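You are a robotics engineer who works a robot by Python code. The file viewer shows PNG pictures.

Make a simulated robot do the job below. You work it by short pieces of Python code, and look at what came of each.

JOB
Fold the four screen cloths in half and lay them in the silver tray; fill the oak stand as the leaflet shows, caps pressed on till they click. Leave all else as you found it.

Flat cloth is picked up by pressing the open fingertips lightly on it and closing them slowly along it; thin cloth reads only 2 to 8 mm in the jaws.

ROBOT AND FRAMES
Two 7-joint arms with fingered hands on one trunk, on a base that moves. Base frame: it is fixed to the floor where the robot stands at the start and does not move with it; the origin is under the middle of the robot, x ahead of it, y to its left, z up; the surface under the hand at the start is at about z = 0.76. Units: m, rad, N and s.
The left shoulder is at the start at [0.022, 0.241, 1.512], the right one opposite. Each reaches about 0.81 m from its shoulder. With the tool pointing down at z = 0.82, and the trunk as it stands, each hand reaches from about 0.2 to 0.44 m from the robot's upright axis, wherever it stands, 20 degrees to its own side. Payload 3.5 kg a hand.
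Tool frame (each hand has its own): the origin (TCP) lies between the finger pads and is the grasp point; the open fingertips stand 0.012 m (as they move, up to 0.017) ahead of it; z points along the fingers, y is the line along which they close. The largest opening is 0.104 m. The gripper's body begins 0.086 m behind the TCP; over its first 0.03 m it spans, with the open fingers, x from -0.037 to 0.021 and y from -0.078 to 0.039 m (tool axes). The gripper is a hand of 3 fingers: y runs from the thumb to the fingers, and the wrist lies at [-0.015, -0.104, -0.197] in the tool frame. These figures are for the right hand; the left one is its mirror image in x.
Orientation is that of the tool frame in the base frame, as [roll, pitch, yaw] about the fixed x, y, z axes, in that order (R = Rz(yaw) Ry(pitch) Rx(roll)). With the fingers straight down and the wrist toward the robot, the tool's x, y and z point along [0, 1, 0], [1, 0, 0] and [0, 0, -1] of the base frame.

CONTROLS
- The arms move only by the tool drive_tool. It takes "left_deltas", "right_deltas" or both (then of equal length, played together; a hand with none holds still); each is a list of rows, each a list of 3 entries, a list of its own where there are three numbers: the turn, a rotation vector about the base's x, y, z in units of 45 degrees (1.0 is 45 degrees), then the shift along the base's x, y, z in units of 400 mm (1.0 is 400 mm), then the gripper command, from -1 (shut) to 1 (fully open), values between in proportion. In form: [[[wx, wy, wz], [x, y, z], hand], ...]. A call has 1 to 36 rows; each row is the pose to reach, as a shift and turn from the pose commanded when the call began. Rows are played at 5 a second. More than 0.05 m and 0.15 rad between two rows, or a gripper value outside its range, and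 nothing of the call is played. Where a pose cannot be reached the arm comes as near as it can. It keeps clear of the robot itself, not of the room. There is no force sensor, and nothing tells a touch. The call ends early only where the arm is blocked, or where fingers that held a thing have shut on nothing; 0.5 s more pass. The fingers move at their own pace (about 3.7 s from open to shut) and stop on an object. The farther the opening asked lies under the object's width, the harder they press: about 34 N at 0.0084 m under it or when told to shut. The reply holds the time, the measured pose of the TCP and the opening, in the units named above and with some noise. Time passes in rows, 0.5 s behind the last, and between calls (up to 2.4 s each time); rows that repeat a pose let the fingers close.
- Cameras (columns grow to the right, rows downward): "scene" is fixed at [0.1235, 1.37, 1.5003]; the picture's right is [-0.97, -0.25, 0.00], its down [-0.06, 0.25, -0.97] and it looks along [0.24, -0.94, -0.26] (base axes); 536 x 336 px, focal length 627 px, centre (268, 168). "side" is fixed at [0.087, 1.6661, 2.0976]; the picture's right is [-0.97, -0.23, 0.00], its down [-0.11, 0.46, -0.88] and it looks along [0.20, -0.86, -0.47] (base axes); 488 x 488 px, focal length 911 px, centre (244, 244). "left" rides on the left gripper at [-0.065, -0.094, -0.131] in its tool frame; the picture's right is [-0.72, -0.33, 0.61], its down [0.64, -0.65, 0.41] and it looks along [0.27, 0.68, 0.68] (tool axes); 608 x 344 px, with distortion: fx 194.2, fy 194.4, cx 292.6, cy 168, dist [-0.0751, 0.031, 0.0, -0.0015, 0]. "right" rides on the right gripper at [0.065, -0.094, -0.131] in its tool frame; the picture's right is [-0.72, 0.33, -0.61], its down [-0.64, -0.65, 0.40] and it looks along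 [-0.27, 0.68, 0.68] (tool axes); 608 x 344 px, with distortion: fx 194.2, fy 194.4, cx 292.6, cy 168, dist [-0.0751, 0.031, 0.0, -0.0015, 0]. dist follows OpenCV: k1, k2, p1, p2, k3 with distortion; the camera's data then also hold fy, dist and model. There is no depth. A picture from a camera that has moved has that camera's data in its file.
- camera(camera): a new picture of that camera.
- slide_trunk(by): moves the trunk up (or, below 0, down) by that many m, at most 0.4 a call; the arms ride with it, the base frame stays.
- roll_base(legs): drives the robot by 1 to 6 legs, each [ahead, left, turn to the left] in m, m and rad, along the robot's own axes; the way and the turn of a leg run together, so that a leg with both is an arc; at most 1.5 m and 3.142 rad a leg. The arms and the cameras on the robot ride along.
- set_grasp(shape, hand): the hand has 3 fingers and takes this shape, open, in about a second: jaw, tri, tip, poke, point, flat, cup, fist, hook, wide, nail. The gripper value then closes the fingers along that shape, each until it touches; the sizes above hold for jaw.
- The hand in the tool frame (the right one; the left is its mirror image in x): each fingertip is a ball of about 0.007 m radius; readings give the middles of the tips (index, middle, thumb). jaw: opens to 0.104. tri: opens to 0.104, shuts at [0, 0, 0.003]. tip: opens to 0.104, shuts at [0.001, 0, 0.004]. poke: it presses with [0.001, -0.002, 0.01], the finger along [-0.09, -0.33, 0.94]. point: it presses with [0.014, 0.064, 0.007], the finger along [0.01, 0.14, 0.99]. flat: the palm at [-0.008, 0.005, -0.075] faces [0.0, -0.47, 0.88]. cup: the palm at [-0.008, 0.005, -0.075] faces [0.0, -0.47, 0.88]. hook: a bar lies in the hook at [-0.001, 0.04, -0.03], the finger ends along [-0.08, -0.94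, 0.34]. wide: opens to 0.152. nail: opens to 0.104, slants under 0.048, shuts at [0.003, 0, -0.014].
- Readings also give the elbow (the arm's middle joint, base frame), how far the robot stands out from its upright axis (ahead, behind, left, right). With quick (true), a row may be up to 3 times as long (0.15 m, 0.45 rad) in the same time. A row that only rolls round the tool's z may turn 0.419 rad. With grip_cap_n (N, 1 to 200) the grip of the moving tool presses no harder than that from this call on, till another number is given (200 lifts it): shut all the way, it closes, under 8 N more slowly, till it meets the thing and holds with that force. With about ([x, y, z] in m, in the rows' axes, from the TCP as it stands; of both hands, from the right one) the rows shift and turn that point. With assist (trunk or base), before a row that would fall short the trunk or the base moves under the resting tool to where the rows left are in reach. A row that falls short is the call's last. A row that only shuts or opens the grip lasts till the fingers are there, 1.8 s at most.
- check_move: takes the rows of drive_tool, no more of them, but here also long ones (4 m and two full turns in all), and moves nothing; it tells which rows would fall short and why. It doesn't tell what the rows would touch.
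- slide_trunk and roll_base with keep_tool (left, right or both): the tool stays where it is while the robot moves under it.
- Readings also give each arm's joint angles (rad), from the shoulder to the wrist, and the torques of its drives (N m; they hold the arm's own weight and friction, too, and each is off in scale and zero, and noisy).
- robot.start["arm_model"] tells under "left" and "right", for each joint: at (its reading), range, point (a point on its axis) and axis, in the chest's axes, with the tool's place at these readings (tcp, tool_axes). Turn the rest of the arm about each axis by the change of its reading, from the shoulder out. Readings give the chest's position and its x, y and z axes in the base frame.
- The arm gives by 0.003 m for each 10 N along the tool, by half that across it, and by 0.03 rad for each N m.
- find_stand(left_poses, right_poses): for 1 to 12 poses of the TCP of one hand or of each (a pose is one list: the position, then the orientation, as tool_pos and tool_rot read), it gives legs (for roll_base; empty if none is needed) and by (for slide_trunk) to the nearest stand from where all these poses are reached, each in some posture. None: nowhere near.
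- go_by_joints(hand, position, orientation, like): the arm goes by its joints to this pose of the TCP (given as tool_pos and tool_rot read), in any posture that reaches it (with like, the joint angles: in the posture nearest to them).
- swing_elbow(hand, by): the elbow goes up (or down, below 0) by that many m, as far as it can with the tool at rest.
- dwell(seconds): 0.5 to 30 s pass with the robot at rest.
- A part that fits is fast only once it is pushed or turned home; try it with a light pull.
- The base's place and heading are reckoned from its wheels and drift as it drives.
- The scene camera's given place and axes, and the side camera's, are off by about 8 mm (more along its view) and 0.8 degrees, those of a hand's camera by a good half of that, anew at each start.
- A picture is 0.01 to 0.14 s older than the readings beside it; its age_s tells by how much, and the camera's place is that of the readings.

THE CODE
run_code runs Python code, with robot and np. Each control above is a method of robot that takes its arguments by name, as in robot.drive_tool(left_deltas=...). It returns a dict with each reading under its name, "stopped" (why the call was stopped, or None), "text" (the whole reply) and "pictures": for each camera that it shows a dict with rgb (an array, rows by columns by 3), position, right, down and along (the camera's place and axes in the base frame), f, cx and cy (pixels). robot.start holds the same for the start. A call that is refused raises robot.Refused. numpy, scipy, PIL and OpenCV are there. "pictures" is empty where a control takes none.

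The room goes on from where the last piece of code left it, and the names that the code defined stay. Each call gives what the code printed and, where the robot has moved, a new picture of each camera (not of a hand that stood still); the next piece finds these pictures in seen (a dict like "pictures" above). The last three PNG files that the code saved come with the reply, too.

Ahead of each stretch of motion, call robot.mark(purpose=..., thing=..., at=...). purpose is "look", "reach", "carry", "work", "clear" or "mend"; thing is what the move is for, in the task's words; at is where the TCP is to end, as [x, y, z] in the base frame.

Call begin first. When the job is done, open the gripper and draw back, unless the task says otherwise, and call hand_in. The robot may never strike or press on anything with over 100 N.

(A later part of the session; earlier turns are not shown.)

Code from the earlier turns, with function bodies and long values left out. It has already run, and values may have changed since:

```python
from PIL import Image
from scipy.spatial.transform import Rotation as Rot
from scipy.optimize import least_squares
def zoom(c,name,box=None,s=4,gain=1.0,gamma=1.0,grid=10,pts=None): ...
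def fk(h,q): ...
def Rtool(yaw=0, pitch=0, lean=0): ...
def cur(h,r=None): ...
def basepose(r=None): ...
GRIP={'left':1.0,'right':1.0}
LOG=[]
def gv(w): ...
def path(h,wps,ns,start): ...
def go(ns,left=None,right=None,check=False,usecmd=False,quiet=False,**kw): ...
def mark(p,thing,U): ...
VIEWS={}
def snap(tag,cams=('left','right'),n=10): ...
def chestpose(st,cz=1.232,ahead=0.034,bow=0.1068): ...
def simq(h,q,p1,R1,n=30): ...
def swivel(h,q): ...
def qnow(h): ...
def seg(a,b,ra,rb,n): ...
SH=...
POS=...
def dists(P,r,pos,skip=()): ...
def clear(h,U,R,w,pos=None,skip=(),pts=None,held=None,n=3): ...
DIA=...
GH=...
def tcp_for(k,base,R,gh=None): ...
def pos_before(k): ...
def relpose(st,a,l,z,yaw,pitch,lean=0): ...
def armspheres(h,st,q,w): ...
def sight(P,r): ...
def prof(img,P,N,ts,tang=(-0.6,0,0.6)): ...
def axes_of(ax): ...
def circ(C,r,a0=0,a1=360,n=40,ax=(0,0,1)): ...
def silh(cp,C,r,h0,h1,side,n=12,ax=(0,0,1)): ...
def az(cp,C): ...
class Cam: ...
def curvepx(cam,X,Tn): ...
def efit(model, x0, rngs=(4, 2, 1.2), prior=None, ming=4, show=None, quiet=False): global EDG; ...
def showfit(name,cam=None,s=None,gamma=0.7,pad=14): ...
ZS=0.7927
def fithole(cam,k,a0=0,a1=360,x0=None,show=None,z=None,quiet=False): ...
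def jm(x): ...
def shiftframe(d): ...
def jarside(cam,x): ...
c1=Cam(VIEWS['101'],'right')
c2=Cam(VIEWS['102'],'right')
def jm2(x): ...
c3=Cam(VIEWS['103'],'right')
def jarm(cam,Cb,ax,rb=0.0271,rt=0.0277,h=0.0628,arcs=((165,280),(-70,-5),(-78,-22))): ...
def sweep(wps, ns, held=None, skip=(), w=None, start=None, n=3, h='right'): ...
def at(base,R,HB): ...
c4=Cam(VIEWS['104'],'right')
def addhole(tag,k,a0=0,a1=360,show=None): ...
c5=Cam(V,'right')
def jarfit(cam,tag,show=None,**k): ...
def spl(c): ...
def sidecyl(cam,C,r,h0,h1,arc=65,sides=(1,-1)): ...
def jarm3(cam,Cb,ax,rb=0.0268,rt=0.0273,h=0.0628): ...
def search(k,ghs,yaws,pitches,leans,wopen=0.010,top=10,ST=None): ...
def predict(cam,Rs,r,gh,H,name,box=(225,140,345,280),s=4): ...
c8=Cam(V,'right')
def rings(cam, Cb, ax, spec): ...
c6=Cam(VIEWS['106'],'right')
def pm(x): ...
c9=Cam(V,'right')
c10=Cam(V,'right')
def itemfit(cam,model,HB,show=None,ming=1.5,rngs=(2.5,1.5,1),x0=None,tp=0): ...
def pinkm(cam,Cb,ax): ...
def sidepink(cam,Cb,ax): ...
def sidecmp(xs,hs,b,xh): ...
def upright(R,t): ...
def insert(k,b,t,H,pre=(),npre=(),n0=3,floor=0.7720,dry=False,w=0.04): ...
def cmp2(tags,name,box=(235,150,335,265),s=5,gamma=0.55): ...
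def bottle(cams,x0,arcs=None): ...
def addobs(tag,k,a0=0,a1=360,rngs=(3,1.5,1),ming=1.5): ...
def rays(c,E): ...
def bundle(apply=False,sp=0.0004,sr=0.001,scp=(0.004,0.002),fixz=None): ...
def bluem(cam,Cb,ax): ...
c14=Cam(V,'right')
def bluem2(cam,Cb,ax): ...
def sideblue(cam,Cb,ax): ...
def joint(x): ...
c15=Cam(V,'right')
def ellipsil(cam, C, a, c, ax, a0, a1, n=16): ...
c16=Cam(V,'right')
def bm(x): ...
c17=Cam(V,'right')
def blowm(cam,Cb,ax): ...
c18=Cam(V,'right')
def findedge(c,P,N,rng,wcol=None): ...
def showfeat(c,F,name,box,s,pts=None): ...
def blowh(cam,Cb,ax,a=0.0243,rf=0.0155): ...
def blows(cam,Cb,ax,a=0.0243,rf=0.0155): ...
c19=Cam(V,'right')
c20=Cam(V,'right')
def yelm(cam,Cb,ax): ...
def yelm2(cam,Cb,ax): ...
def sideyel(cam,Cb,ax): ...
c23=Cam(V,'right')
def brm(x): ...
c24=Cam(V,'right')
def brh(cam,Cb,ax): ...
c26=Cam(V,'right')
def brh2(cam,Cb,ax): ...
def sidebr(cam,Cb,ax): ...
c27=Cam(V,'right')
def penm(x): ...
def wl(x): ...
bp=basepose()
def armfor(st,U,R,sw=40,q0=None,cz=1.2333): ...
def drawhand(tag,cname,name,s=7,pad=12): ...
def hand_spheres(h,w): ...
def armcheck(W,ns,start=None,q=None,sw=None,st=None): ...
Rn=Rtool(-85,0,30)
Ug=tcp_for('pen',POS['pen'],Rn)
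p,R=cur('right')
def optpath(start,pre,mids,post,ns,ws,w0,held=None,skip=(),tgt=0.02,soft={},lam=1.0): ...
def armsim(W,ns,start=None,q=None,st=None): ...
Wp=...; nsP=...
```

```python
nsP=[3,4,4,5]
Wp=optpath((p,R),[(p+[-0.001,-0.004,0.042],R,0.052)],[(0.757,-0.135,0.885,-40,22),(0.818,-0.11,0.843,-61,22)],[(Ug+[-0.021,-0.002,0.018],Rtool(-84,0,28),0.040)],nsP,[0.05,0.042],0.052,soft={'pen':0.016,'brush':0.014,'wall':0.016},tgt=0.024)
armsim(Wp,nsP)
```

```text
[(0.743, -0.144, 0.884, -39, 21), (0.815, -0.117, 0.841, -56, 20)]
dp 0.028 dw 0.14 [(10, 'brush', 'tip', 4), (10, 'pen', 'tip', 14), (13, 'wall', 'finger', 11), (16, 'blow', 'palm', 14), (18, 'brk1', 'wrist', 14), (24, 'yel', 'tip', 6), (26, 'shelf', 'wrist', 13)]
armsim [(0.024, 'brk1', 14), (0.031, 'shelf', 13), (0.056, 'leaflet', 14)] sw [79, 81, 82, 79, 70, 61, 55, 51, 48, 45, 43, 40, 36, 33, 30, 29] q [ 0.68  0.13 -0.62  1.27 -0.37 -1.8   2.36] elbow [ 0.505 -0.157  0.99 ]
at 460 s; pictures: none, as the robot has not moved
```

```python
p,R=cur('right')
mark('clear','brush',Wp[0][0])
r=go([1],right=[(p,R,0.052)],quiet=True)
mark('reach','purple pen',Ug)
r=go(nsP,right=Wp)
V=snap('128',('right','side','scene'),16); c28=Cam(V,'right')
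def penh(cam,Cb,ax): return rings(cam,Cb,ax,[('c',0.0588,0.0100,-90,60),('s',0.0104,0.004,0.05,-1),('c',0.001,0.0104,-80,0)])
x=efit(lambda x:penh(c28,[x[0],x[1],0.76],[0,0,1]),POS['pen'][:2],rngs=(3,1.5,1),ming=1.5); showfit('a.png',pad=45,gamma=0.55)
zoom(V['scene'],'b.png',(170,140,290,265),8,gamma=0.55)
```

```text
t 465.5 stopped None base [1.9600e-01 1.7000e-02 1.8922e+01] chest z 1.2332 out [0.59, 0.24, 0.55, 0.34]
  right [ 0.8108 -0.0442  0.8269] z-axis [ 0.469  0.043 -0.882] y-axis [ 0.103 -0.995  0.007] w 0.04 elbow [ 0.505 -0.156  0.987] q [ 0.66  0.14 -0.61  1.29 -0.39 -1.8   2.35] 
     tips [[0.0065, 0.0269, 0.005], [-0.0111, 0.0273, 0.0034], [-0.0003, -0.0295, 0.003]] tau [12.31, -0.05, 2.47, 5.39, -0.65, 0.04, 0.03]
fit [ 0.8321 -0.0403] | n,mean,sd [(17, 0.06, 0.27), (9, -0.05, 0.21), (10, -0.1, 0.27)]
at 466 s; pictures: scene, right, side, a.png, b.png
```

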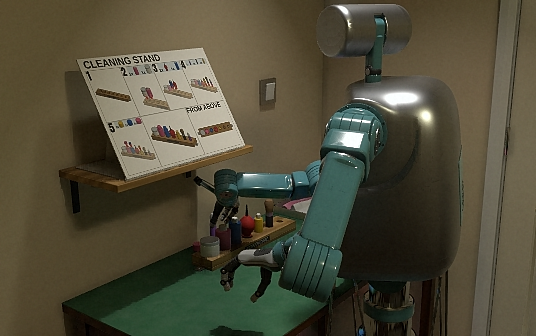

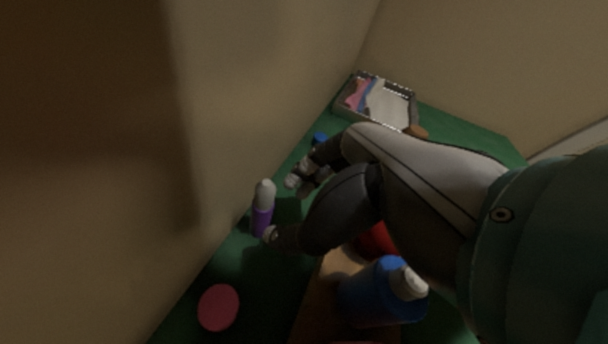

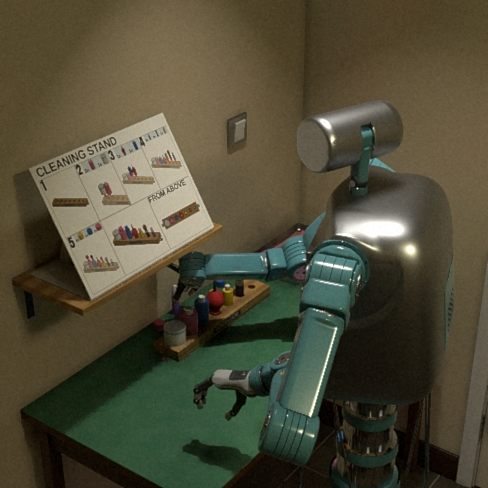

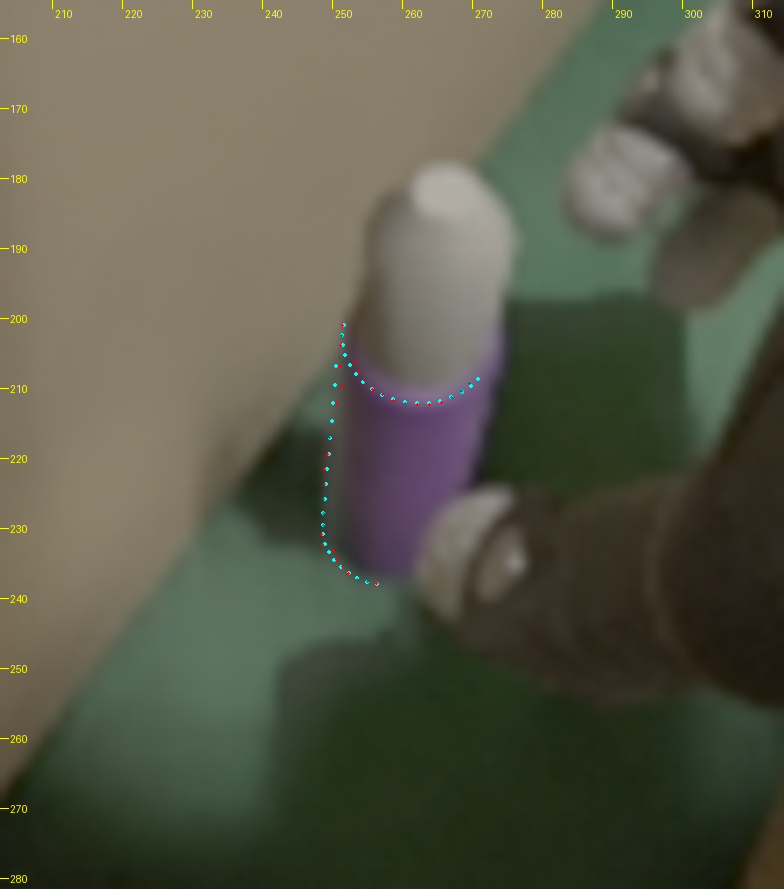

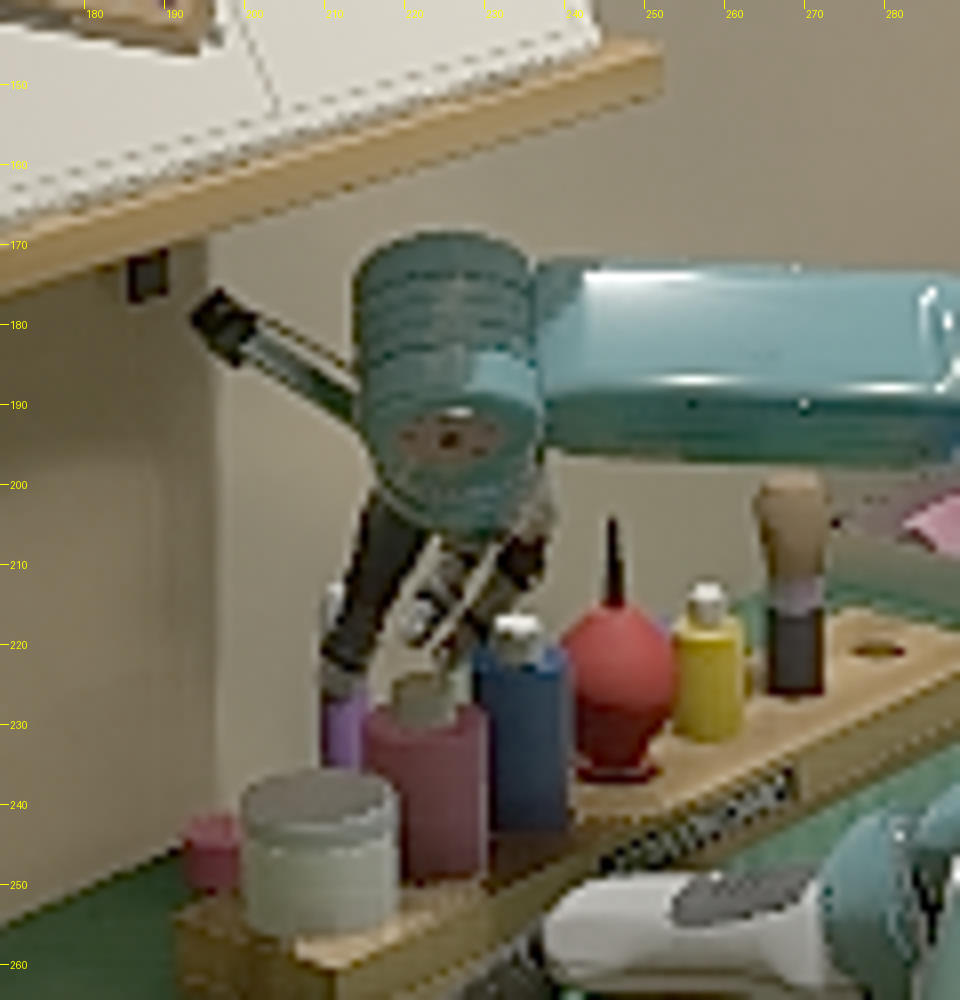

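```python
Rn=Rtool(-85,0,28); POS['pen'][:2]=(0.8321,-0.0403); Ug=tcp_for('pen',POS['pen'],Rn)
W=[(Ug,Rn,0.035),(Ug,Rn,0.0)]; sweep(W[:1],[3],n=5)
r=go([3,1],right=W,grip_cap_n=10)
V=snap('129',('right',),16); c29=Cam(V,'right')
def penh(cam,Cb,ax): return rings(cam,Cb,ax,[('c',0.0588,0.0100,-90,10),('s',0.0104,0.004,0.05,-1),('c',0.001,0.0104,-80,-20),('c',0.0915,0.0040,0,360),('s',0.0083,0.066,0.08,-1),('s',0.0083,0.066,0.08,1)])
x=efit(lambda x:rings(c28,[0.8321,-0.0403,0.76],(0,0,1),[('c',x[0],x[1],0,360),('s',x[2],0.066,0.08,-1),('s',x[2],0.066,0.08,1)]),[0.0915,0.004,0.0083],rngs=(2,1.5,1),ming=1.5,show='b.png')
x29=efit(lambda x:penh(c29,[x[0],x[1],0.76],[x[2],x[3],1]),[*POS['pen'][:2],0,0],rngs=(3,1.5,1),ming=1.5); showfit('a.png',pad=25,gamma=0.55)
```

```text
dp 0.013 dw 0.01 [(7, 'pen', 'tip', 3), (13, 'wall', 'tip', 3), (23, 'brk2', 'cam', 3), (24, 'blow', 'palm', 1), (24, 'blue', 'palm', 1)]
t 468.1 stopped None base [1.9600e-01 1.7000e-02 1.8922e+01] chest z 1.2332 out [0.62, 0.24, 0.55, 0.32]
  right [ 0.832  -0.0413  0.8104] z-axis [ 0.465  0.04  -0.885] y-axis [ 0.086 -0.996  0.   ] w 0.0121 elbow [ 0.516 -0.139  0.999] q [ 0.73  0.09 -0.59  1.1  -0.38 -1.7   2.39] 
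     tips [[0.0057, 0.0127, 0.0049], [-0.0106, 0.0127, 0.0043], [0.0003, -0.0156, 0.0032]] tau [13.19, -0.64, 1.81, 5.12, -0.6, -0.13, 0.0]
fit [0.0903 0.0035 0.0091] | n,mean,sd [(41, -0.02, 0.38), (10, 0.49, 0.33), (10, 0.35, 0.24)]
fit [ 0.8325 -0.0419 -0.0129  0.0263] | n,mean,sd [(12, -0.49, 0.28), (9, -0.1, 0.3), (7, 0.1, 0.33), (41, -0.02, 0.14), (9, -0.68, 0.19), (10, 0.64, 0.16)]
at 468 s; pictures: scene, right, side, b.png, a.png
```

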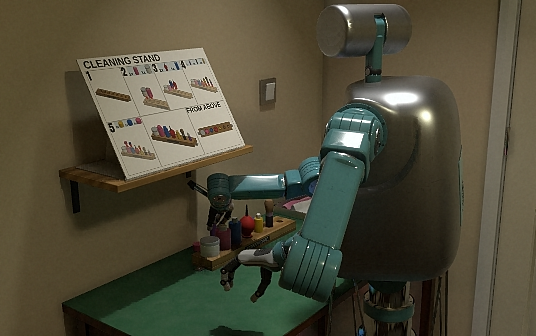

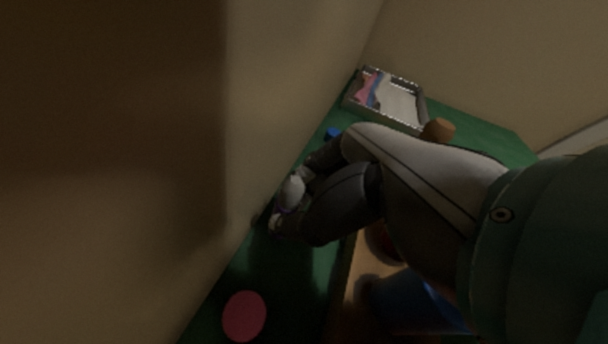

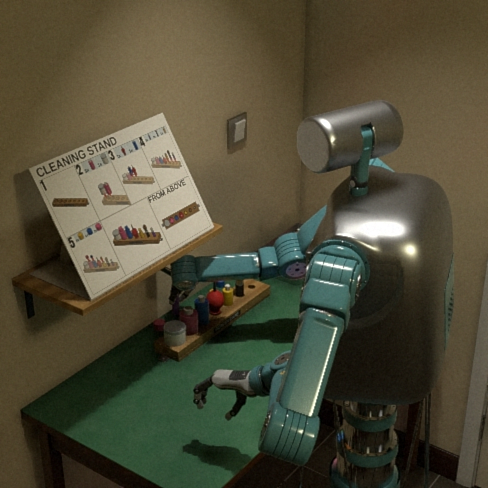

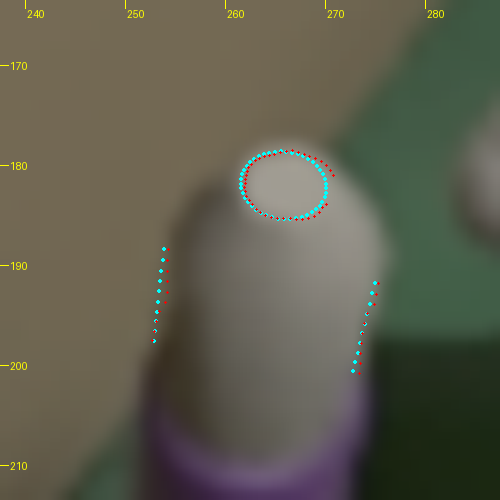

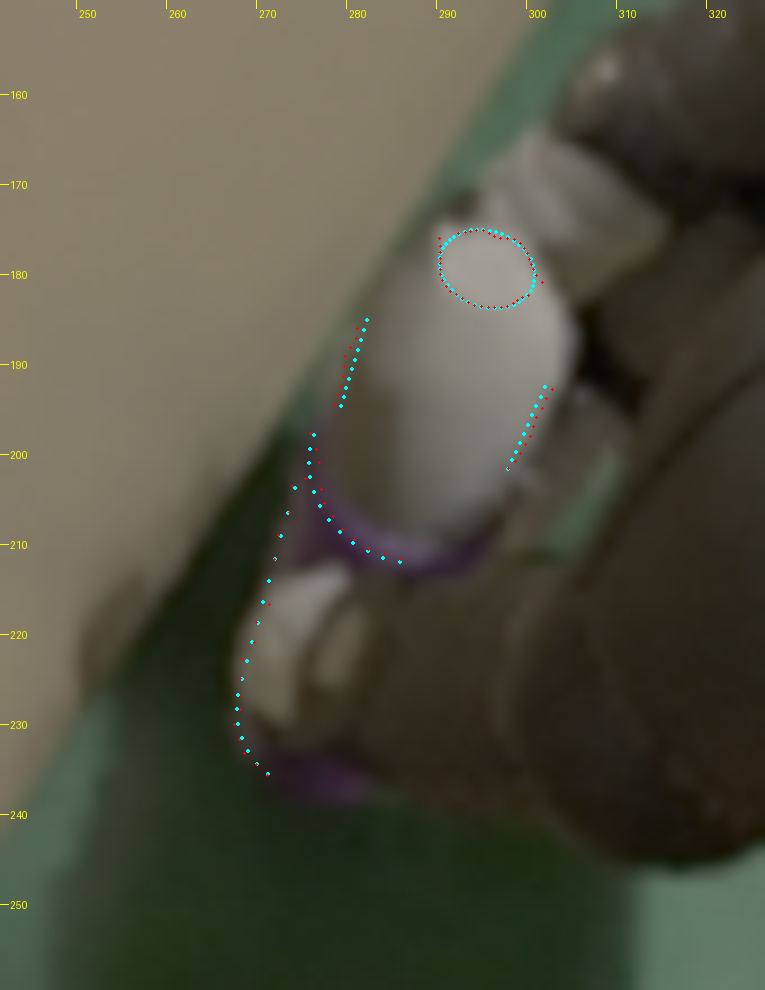

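```python
p,R=cur('right'); NB=R.T@(np.array([0.8323,-0.0413,0.76])-p)
Rn2=Rtool(-28,0,28)
for tg in ('122','123','118'):
    x=fithole(Cam(VIEWS[tg],'right'),'h7',quiet=True); print(tg,x.round(4))
nsP=[2,4,4,4]
Wp=optpath((p,R),[(p+[-0.003,-0.003,0.011],R,0.014)],[(0.815,-0.12,0.845,-68,28),(0.785,-0.215,0.858,-45,28)],[(at((0.735,-0.2375,0.803),Rn2,NB),Rn2,0.014)],nsP,[0.014,0.014],0.014,held=('pen',NB),soft={'wall':0.018,'table':0.008,'stand':0.010,'capY':0.016,'capB':0.016},tgt=0.024)
armsim(Wp,nsP)
print([ (Rot.from_matrix(w[1]).apply(R.T@[0,0,1.])).round(3) for w in Wp])
```

```text
122 [ 0.716  -0.2404  0.0099]
123 [ 0.7165 -0.2378  0.0117]
118 [ 0.7162 -0.238   0.0116]
[(0.824, -0.148, 0.844, -64, 27), (0.781, -0.253, 0.853, -44, 29)]
dp 0.037 dw 0.12 [(4, 'table', 'held', 1), (10, 'stand', 'held', 11), (16, 'wall', 'tip', 1), (17, 'capY', 'held', 7), (18, 'capB', 'held', 8), (20, 'blow', 'wrist', 4), (20, 'brk2', 'cam', 2)]
armsim [(0.027, 'brk1', 4), (0.036, 'shelf', 4), (0.06, 'leaflet', 4)] sw [28, 28, 29, 33, 37, 42, 48, 56, 64, 71, 76, 81, 85, 86] q [-0.27  1.2  -0.15  2.05  0.23 -0.81  1.91] elbow [ 0.402 -0.463  1.117]
[array([-0., -0.,  1.]), array([0.006, 0.003, 1.   ]), array([-0.01 , -0.011,  1.   ]), array([-0.001, -0.003,  1.   ])]
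at 468 s; pictures: none, as the robot has not moved
```

```python
Wp=optpath((p,R),[(p+[-0.003,-0.003,0.011],R,0.014)],[(0.82,-0.14,0.845,-64,28),(0.785,-0.235,0.856,-44,28)],[(at((0.737,-0.242,0.803),Rn2,NB),Rn2,0.014)],nsP,[0.014,0.014],0.014,held=('pen',NB),soft={'wall':0.018,'table':0.008,'stand':0.010,'capY':0.016,'capB':0.016,'brush':0.019},tgt=0.024)
W=[(w[0],w[1],0.0) for w in Wp]
mark('carry','purple pen to hole 7 of the oak stand',at((0.7165,-0.2385,0.772),Rn2,NB))
r=go(nsP,right=W)
V=snap('130',('right','side','scene'),24); c30=Cam(V,'right'); s30=Cam(V,'side'); sc30=Cam(V,'scene')
def penh2(cam,Cb,ax): return rings(cam,Cb,ax,[('c',0.0588,0.0097,-80,10),('s',0.0104,0.03,0.052,-1),('c',0.001,0.0104,-45,35),('c',0.0905,0.0036,0,360),('s',0.0089,0.066,0.08,-1),('s',0.0089,0.066,0.08,1)])
p,R=cur('right'); b0=p+R@NB
b30,t30=itemfit(c30,penh2,NB,'a.png',x0=[b0[0],b0[1],-0.02,0.0],rngs=(3,2,1))
def sidepen(cam,Cb,ax): return rings(cam,Cb,ax,[('c',0.002,0.0104,-65,65),('s',0.0104,0.004,0.032,-1),('s',0.0104,0.004,0.028,1),('s',0.0088,0.066,0.08,-1),('s',0.0088,0.066,0.08,1)])
xj=efit(lambda x:penh2(c30,x[:3],[x[3],x[4],1])+sidepen(s30,x[:3],[x[3],x[4],1])+sidepen(sc30,x[:3],[x[3],x[4],1]),[*b30,*t30],rngs=(1.5,1,1),ming=2); showfit('b.png',s30); showfit('c.png',sc30)
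```

```text
[(0.824, -0.139, 0.85, -63, 29), (0.788, -0.226, 0.875, -43, 29)]
dp 0.031 dw 0.13 [(4, 'table', 'held', 1), (10, 'stand', 'held', 14), (16, 'wall', 'tip', 1), (18, 'brush', 'thumb', 12), (20, 'brk1', 'wrist', 4), (20, 'brk2', 'cam', 2), (21, 'blow', 'wrist', 4)]
t 471.4 stopped None base [1.9600e-01 1.7000e-02 1.8922e+01] chest z 1.2325 out [0.46, 0.24, 0.55, 0.6]
  right [ 0.7371 -0.242   0.853 ] z-axis [ 0.218  0.417 -0.882] y-axis [ 0.885 -0.466 -0.001] w 0.0133 elbow [ 0.406 -0.464  1.126] q [-0.32  1.24 -0.12  2.04  0.23 -0.78  1.94] 
     tips [[0.006, 0.0129, 0.0037], [-0.0103, 0.0125, 0.004], [0.0003, -0.0156, 0.0032]] tau [4.17, 8.8, 6.73, 2.93, -0.41, 0.2, 0.11]
fit [ 0.7366 -0.2395 -0.0298 -0.0333] | n,mean,sd [(11, -0.01, 0.57), (9, -0.1, 0.15), (9, 0.06, 0.21), (43, 0.4, 0.19), (8, -0.0, 0.18), (10, 0.35, 0.18)]
  bottom-expected mm [-0.66  2.01] tilt deg [-1.7 -1.9] z 0.8026
fit [ 0.7366 -0.2394  0.8031 -0.033  -0.0304] | n,mean,sd [(11, 0.0, 0.53), (9, 0.02, 0.16), (9, 0.19, 0.15), (43, 0.38, 0.21), (9, 0.07, 0.25), (10, 0.44, 0.16), (16, -0.26, 0.42), (10, -0.17, 0.1), (8, -0.17, 0.1), (10, -0.3, 0.04), (16, 0.3, 0.18), (10, 0.89, 0.2), (10, -0.33, 0.26), (10, 0.31, 0.65), (10, -0.74, 0.09)]
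at 471 s; pictures: scene, right, side, a.png, b.png, c.png
```

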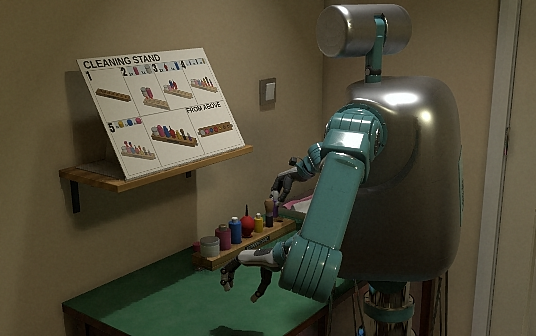

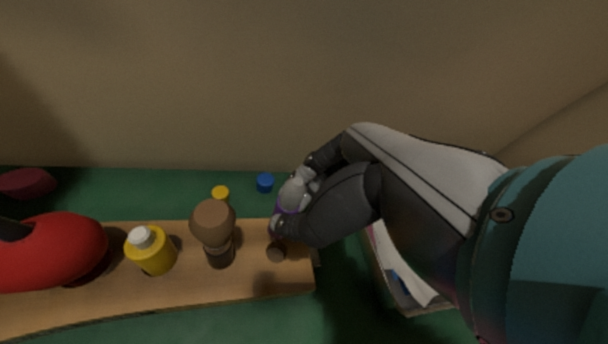

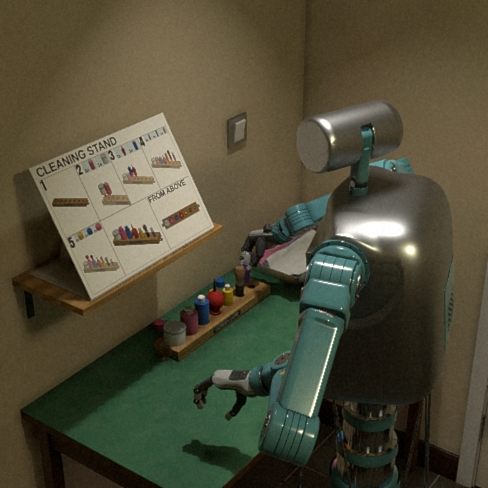

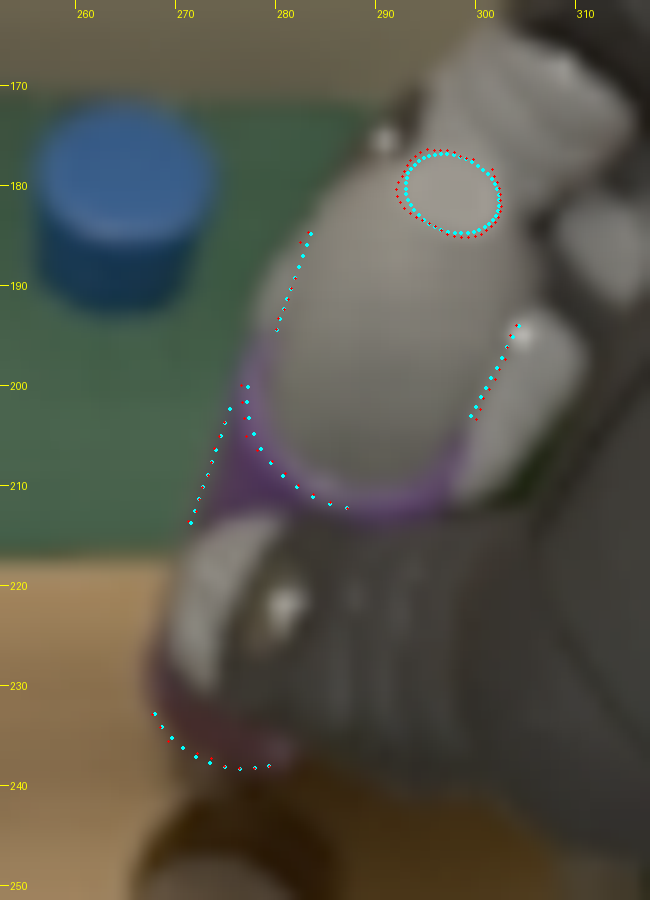

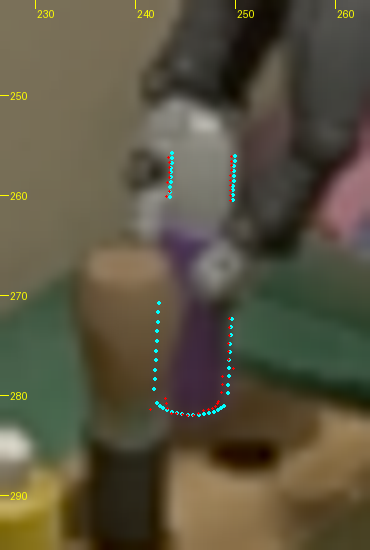

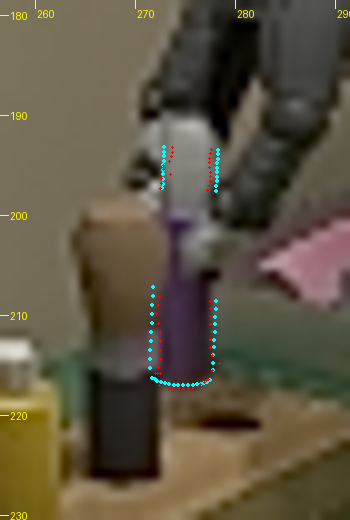

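```python
xh=efit(lambda x:[(c30,*circ([x[0],x[1],ZS],x[2],30,300,48))],[0.7164,-0.2382,0.0116],rngs=(2,1.5,1),ming=1.2,show='c.png')
def penh3(cam,Cb,ax): return rings(cam,Cb,ax,[('c',0.0588,0.0097,-80,10),('s',0.0104,0.03,0.052,-1),('c',0.001,0.0104,-85,30),('c',0.0905,0.0039,0,360)])
b30,t30=itemfit(c30,penh3,NB,'a.png',x0=[0.7366,-0.2394,-0.032,-0.031],rngs=(1.5,1,1))
insert('pen',b30,t30,xh[:2],dry=True,w=0.014,n0=2)
```

```text
fit [ 0.7165 -0.239   0.0118] | n,mean,sd [(46, -0.0, 0.14)]
fit [ 0.7367 -0.2392 -0.0301 -0.0355] | n,mean,sd [(11, 0.02, 0.43), (9, 0.13, 0.16), (13, 0.08, 0.13), (44, 0.05, 0.13)]
  bottom-expected mm [-0.58  2.3 ] tilt deg [-1.7 -2. ] z 0.8026
dp 0.010 dw 0.02 [(25, 'brush', 'thumb', 1), (78, 'capB', 'held', 1), (79, 'tray', 'finger', 8), (82, 'yel', 'thumb', 6)]
at 471 s; pictures: c.png, a.png
```

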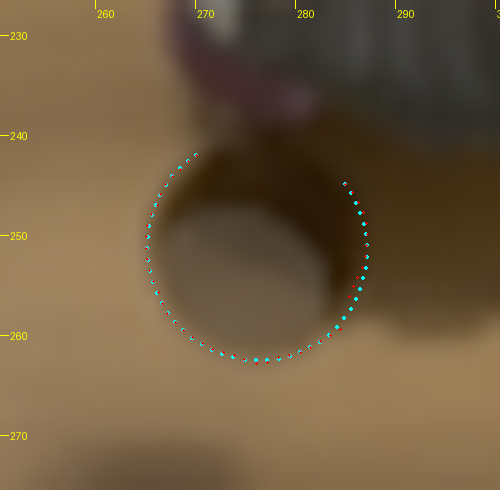

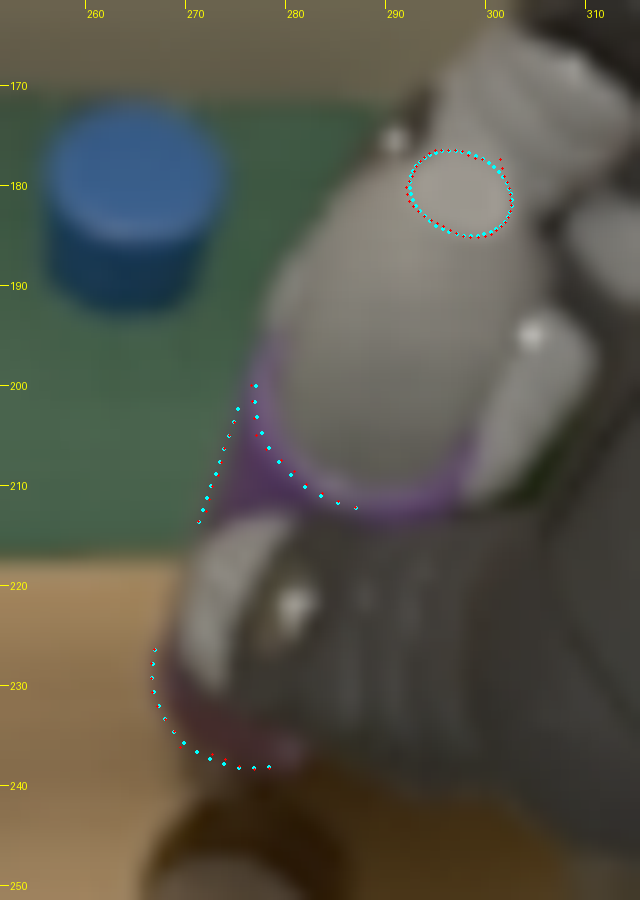

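```python
NB2,Rn3=insert('pen',np.array([0.7366,-0.2392,0.8028]),np.array([-0.031,-0.033]),(0.7165,-0.2389),w=0.014,n0=2)
V=snap('131',('right','side','scene'),16); c31=Cam(V,'right')
cmp2(('130','131'),'a.png',box=(235,150,335,265)); zoom(V['scene'],'b.png',(185,175,305,270),8,gamma=0.55)
```

```text
dp 0.010 dw 0.02 [(25, 'brush', 'thumb', 1), (78, 'capB', 'held', 1), (79, 'tray', 'finger', 8), (82, 'yel', 'thumb', 6)]
t 473.3 stopped None base [1.9600e-01 1.7000e-02 1.8922e+01] chest z 1.2326 out [0.44, 0.24, 0.55, 0.59]
  right [ 0.7185 -0.2402  0.8227] z-axis [ 0.188  0.388 -0.902] y-axis [ 0.885 -0.466 -0.016] w 0.0133 elbow [ 0.396 -0.457  1.105] q [-0.3   1.16 -0.19  2.02  0.18 -0.81  1.9 ] 
     tips [[0.006, 0.0129, 0.0037], [-0.0103, 0.0125, 0.004], [0.0003, -0.0156, 0.0032]] tau [4.54, 7.68, 5.67, 3.1, -0.53, 0.21, 0.06]
at 473 s; pictures: scene, right, side, a.png, b.png
```

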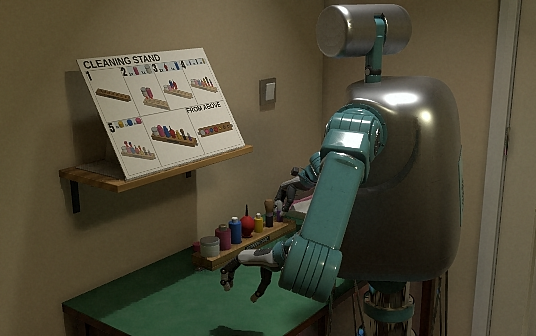

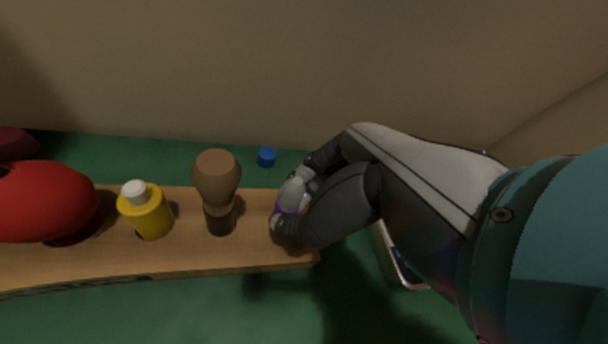

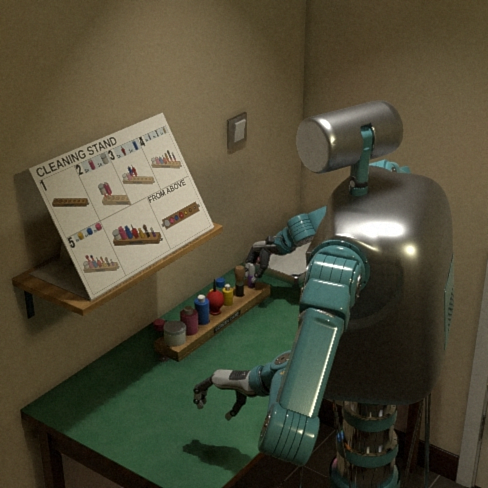

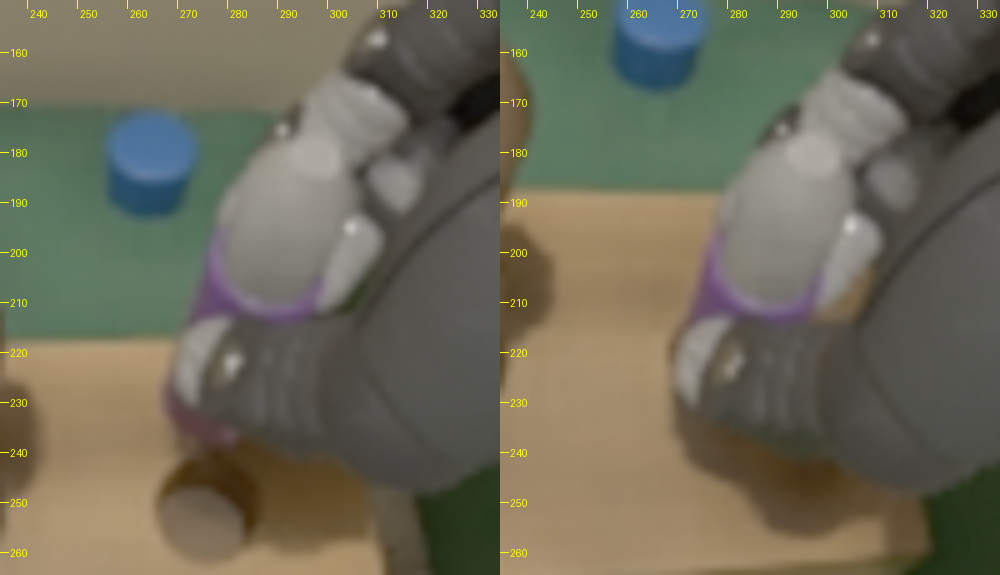

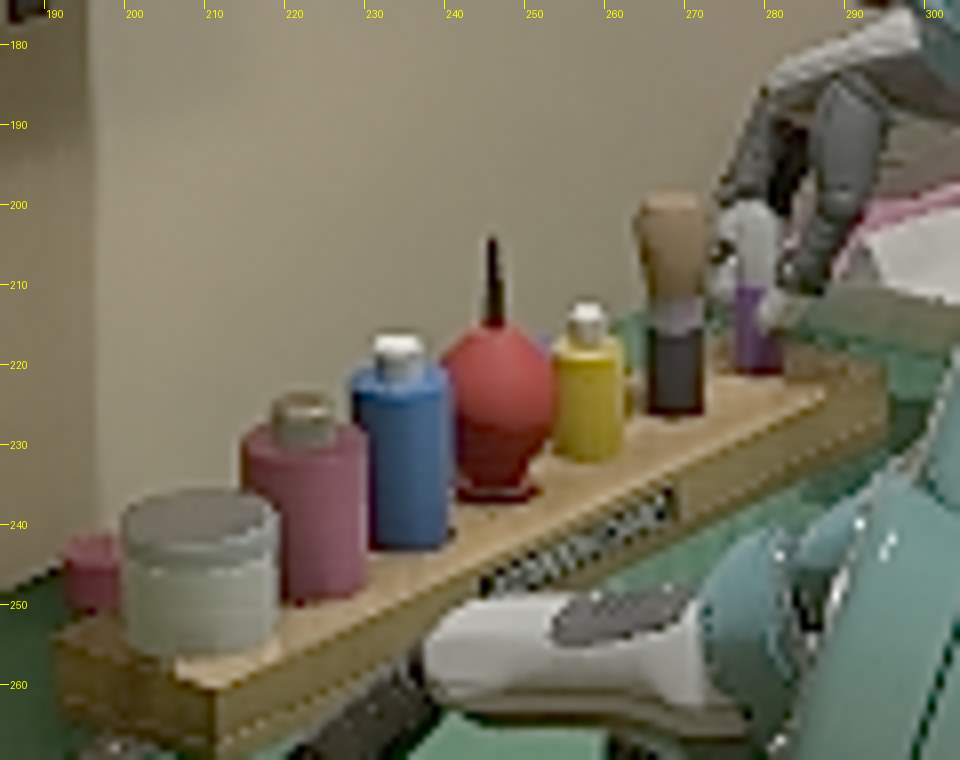

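```python
POS['pen']=np.array([0.7165,-0.2389,0.7717])
def capfit(k,cams,x0,arc=60):
    def m(x):
        u,v,r,h,rt,zb=x; out=[]
        for c in cams: out+=rings(c,[u,v,0.76],(0,0,1),[('c',h,rt,0,360),('c',zb,r,-arc,arc),('s',r,0.004,0.015,1),('s',r,0.004,0.015,-1)])
        return out
    x=efit(m,x0,rngs=(2.5,1.5,1),ming=2,quiet=True); print(k,x.round(4)); return x
CAP={}
CAP['capY']=capfit('capY',(c1,c2,c4,c26,c27),[0.8027,-0.1731,0.0102,0.0196,0.01,0.0005]); showfit('a.png',c27)
CAP['capB']=capfit('capB',(c1,c2,c3,c20,c30,c31),[0.8248,-0.2341,0.0122,0.0196,0.0119,0.0005]); showfit('b.png',c30)
CAP['capP']=capfit('capP',(c8,c9,c14,c28,c29),[0.822,0.0403,0.0155,0.019,0.0152,0.0005],40); showfit('c.png',c28)
for k,cams,hn,rn in (('yel',(c26,c27,c30,c31),0.0782,0.0066),('blue',(c16,c17,c18,c19,c23),0.0973,0.0087),('pink',(c14,c15,c19,c24),0.0912,0.0115)):
    x=efit(lambda x:[(c,*circ(x[:3],x[3],0,360,36)) for c in cams],[*POS[k][:2],0.7717+hn,rn],rngs=(3,2,1),ming=2)
```

```text
capY [ 0.8028 -0.173   0.0113  0.0193  0.01   -0.    ]
capB [ 8.253e-01 -2.342e-01  1.310e-02  1.910e-02  1.200e-02 -1.000e-04]
code218:27: RuntimeWarning: invalid value encountered in arccos
  e1,e2,ax=axes_of(ax); d=cp-np.array(C); D=np.hypot(d@e1,d@e2); a=np.arctan2(d@e2,d@e1)+side*np.arccos(r/D)   # side +1: to the camera's right
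capP [8.215e-01 4.030e-02 1.560e-02 1.900e-02 1.560e-02 8.000e-04]
fit [ 0.7169 -0.1283  0.8481  0.0066] | n,mean,sd [(34, -0.08, 0.26), (34, -0.03, 0.22), (28, -0.01, 0.24), (29, 0.02, 0.22)]
fit [ 0.7175 -0.0147  0.8683  0.0087] | n,mean,sd [(36, 0.17, 0.24), (36, 0.08, 0.29), (35, -0.02, 0.31), (34, -0.06, 0.16), (36, 0.07, 0.27)]
fit [0.717  0.0405 0.861  0.0118] | n,mean,sd [(36, -0.0, 0.18), (35, -0.07, 0.36), (36, -0.0, 0.3), (30, 0.1, 0.43)]
at 473 s; pictures: a.png, b.png, c.png
```

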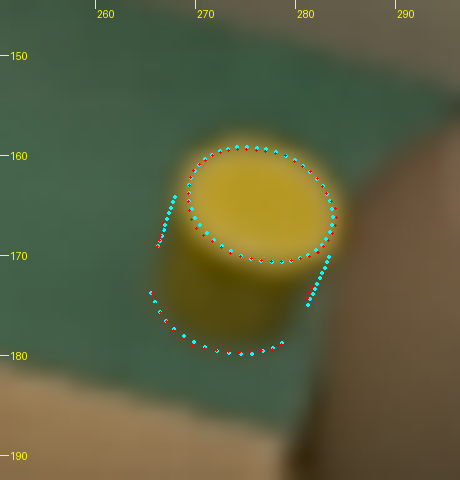

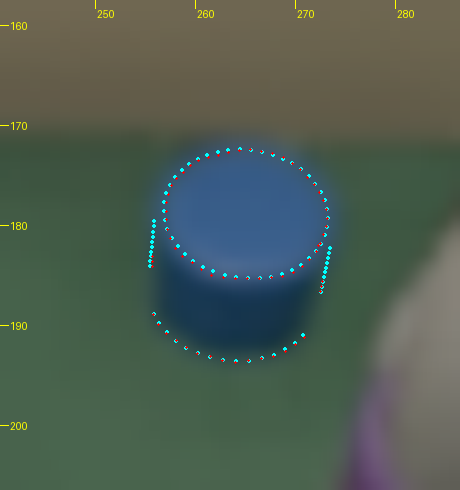

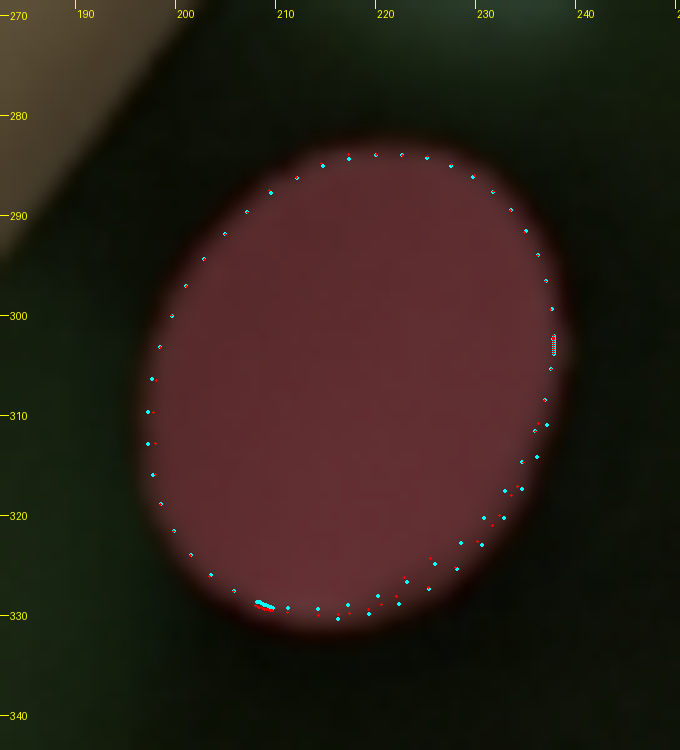

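```python
for k,r_ in (('capY',0.0108),('capB',0.0127),('capP',0.0158)):
    POS[k][:2]=CAP[k][:2]; SH[k]=[(0,0.0192,r_)]; DIA[k]=2*r_; GH[k]=0.0125
POS['yel']=np.array([0.7169,-0.1283,0.7707]); POS['blue']=np.array([0.7175,-0.0147,0.7707]); POS['pink']=np.array([0.717,0.0405,0.7707])
BOT={'capY':'yel','capB':'blue','capP':'pink'}; SHO={'yel':0.0654,'blue':0.0841,'pink':0.079}
for k in ('capY','capB','capP'):
    print('==',k); b=BOT[k]; seat=POS[b]+[0,0,SHO[b]]
    for lean in (0,6,12,18,24):
        s1_=[];s2_=[]
        for yaw in range(-90,-29,10):
            R=Rtool(yaw,0,lean); U=tcp_for(k,POS[k],R); c=clear('right',U,R,DIA[k]+0.014,skip=(k,'table'),n=1)[0]; s1_.append('%4d%s/%s'%(c[0],c[1][:3],c[2][:2]))
        for yaw in range(-45,46,15):
            R=Rtool(yaw,0,lean); U=tcp_for(k,seat,R); c=min(clear('right',U,R,DIA[k]+0.012,skip=(k,b),n=1)[0],clear('right',U+[0,0,0.018],R,DIA[k]-0.006,skip=(k,b),n=1)[0]); s2_.append('%4d%s/%s'%(c[0],c[1][:3],c[2][:2]))
        print(' l%2d pick '%lean,''.join(s1_)); print('     place',''.join(s2_))
print('pick yaws',list(range(-90,-29,10)),'place yaws',list(range(-45,46,15)))
```

```text
== capY
 l 0 pick   -20wal/ca -11wal/ca   8wal/ca  10cap/fi  10wal/fi   5wal/fi   2wal/fi
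     place    5bru/fi  15bru/fi  22bru/fi  24blo/ti  17blo/ti  11blo/ti   5blo/ti
 l 6 pick   -15wal/ca   4wal/ca  12cap/fi  10cap/fi   5bru/wr  -2bru/wr  -7bru/wr
     place    1bru/fi  13bru/fi  20bru/fi  24blo/ti  17blo/ti  11blo/ti   5blo/ti
 l12 pick     1wal/ca  11cap/fi  10bru/wr   0bru/wr  -8bru/wr -14bru/wr -16bru/wr
     place   -3bru/fi   9bru/fi  19bru/fi  24blo/ti  18blo/ti  11blo/ti   6blo/ti
 l18 pick     6blo/wr   6bru/pa  -2bru/wr -12bru/wr -21bru/wr -25bru/wr -23bru/wr
     place   -7bru/fi   5bru/fi  14bru/fi  25blo/ti  18blo/ti  12blo/ti   6blo/ti
 l24 pick    -5blo/wr  -3bru/pa -12bru/wr -25bru/wr -31bru/wr -31bru/wr -26bru/wr
     place  -10bru/fi   0bru/fi  10bru/fi  21bru/fi  18blo/ti  12blo/ti   2bru/th
== capB
 l 0 pick   -20wal/ca -20wal/ca -15wal/ca  -8wal/fi -10wal/fi -11wal/fi -11wal/fi
     place  -48she/wr -35she/wr -28she/wr -14she/wr   8she/wr  17pin/ti  13pin/ti
 l 6 pick   -20wal/ca -19wal/ca  -1wal/ca  -4wal/fi -10wal/fi -10wal/fi -10wal/fi
     place  -34she/wr -25she/wr -15she/wr   5she/wr  24pin/ti  18pin/ti  14pin/ti
 l12 pick   -20wal/ca  -4wal/ca   7wal/fi   0wal/fi  -7wal/fi -10wal/fi -10wal/fi
     place  -19she/wr -13she/wr   3she/wr  24she/wr  24pin/ti  19pin/ti  15pin/ti
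 l18 pick    -5wal/ca   5bru/wr   0bru/wr   0bru/wr  -3wal/fi -10wal/fi -10wal/fi
     place   -5she/wr   4she/wr  20she/ca  23she/ca  25pin/ti  19pin/ti  16pin/ti
 l24 pick    -1bru/wr  -9bru/wr -11bru/wr  -7bru/wr  -2pen/wr  -7wal/fi -10wal/fi
     place    2blo/fi  12blo/fi  19she/ca  22she/ca  25pin/ti  20pin/ti  14blo/th
== capP
 l 0 pick   -20wal/ca -20wal/ca -11wal/ca  -5wal/fi -10wal/fi -10wal/fi -10wal/fi
     place  -48she/wr -34she/wr -27she/wr -27she/wr -34she/wr -26she/wr  -7she/wr
 l 6 pick   -20wal/ca -15wal/ca   3wal/ca  -1wal/fi  -8wal/fi -10wal/fi -10wal/fi
     place  -33she/wr -24she/wr -22she/wr -27she/wr -27she/wr  -8she/wr   8she/wr
 l12 pick   -17wal/ca   0wal/ca  11wal/fi   3wal/fi  -4wal/fi -10wal/fi -10wal/fi
     place  -18she/wr -13she/wr -16she/wr -22she/wr  -9she/wr  10she/wr  18blu/ti
 l18 pick    -2wal/ca  15wal/ca  14pin/pa   7wal/fi  -1wal/fi  -7wal/fi -10wal/fi
     place   -3she/wr  -2she/wr  -9she/wr  -6she/wr  11she/wr  24jar/ti  18blu/ti
 l24 pick    10pin/pa   7pin/pa   3pin/pa  -3pin/wr  -6pin/wr  -5wal/fi -10wal/fi
     place    5blu/fi  10she/wr   4she/wr  13she/wr  25she/ca  23she/ca  17blu/th
pick yaws [-90, -80, -70, -60, -50, -40, -30] place yaws [-45, -30, -15, 0, 15, 30, 45]
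at 473 s; pictures: none, as the robot has not moved
```

```python
c24=Cam(VIEWS['124'],'right'); c11=Cam(VIEWS['111'],'right')
ims=[]
for cam,box in ((c10,(345,0,400,45)),(c11,(415,0,470,45)),(c6,(365,0,420,45)),(c5,(305,0,360,45))):
    zoom(cam.raw,'t.png',box,9,gamma=0.4); ims.append(Image.open('t.png').copy())
im=Image.new('RGB',(990,810))
for i,a in enumerate(ims): im.paste(a,((i%2)*495,(i//2)*405))
import os; os.remove('t.png'); im.save('a.png')
zoom(c29.raw,'b.png',(320,0,420,130),7,gamma=0.6,pts=c29.pj(np.array([[u,-0.705,z] for u in (0.857,0.867) for z in np.arange(0.76,1.1,0.03)])))
k='capB'; b='blue'; seat=POS[b]+[0,0,SHO[b]]
for lean in (-8,-12,-16,-20):
    s1_=[];s2_=[]
    for yaw in range(60,101,10):
        R=Rtool(yaw,0,lean); U=tcp_for(k,POS[k],R); c=clear('right',U,R,DIA[k]+0.014,skip=(k,'table','capY'),n=1)[0]; q,e,pts=armfor(bp,U,R,50,np.array([0.5,0.7,-0.4,1.3,1.0,-1.0,0.0])); s1_.append('%4d%s/%s(%.1f)'%(c[0],c[1][:3],c[2][:2],q[3]))
    for yaw in range(15,76,15):
        R=Rtool(yaw,0,lean); U=tcp_for(k,seat,R); c=min(clear('right',U,R,DIA[k]+0.012,skip=(k,b),n=1)[0],clear('right',U+[0,0,0.018],R,DIA[k]-0.006,skip=(k,b),n=1)[0]); s2_.append('%4d%s/%s'%(c[0],c[1][:3],c[2][:2]))
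    print(' l%2d pick '%lean,''.join(s1_)); print('     place',''.join(s2_))
```

```text
l-8 pick    -2wal/fi(1.1)   5wal/fi(1.0)  12wal/pa(0.9)   4wal/wr(0.7) -14wal/wr(0.2)
     place  -14she/wr   7she/wr  12pin/ti  10pin/fi   8pin/fi
 l-12 pick     0wal/fi(1.2)   8wal/fi(1.1)  16wal/fi(1.0)  18wal/wr(0.8)  -1wal/wr(0.6)
     place  -20she/wr  -2she/wr  12pin/ti   9pin/fi   8pin/fi
 l-16 pick     3wal/fi(1.3)  11wal/fi(1.2)  16wal/ti(1.1)  21wal/ti(0.9)  13wal/wr(0.7)
     place  -20she/wr  -8she/wr  12pin/ti   9pin/fi   7pin/fi
 l-20 pick     5wal/fi(1.3)  12wal/ti(1.3)  16wal/ti(1.1)  21wal/ti(1.0)  26wal/ti(0.8)
     place  -17she/wr  -9she/wr   8she/wr   8pin/fi   7pin/fi
at 473 s; pictures: a.png, b.png
```

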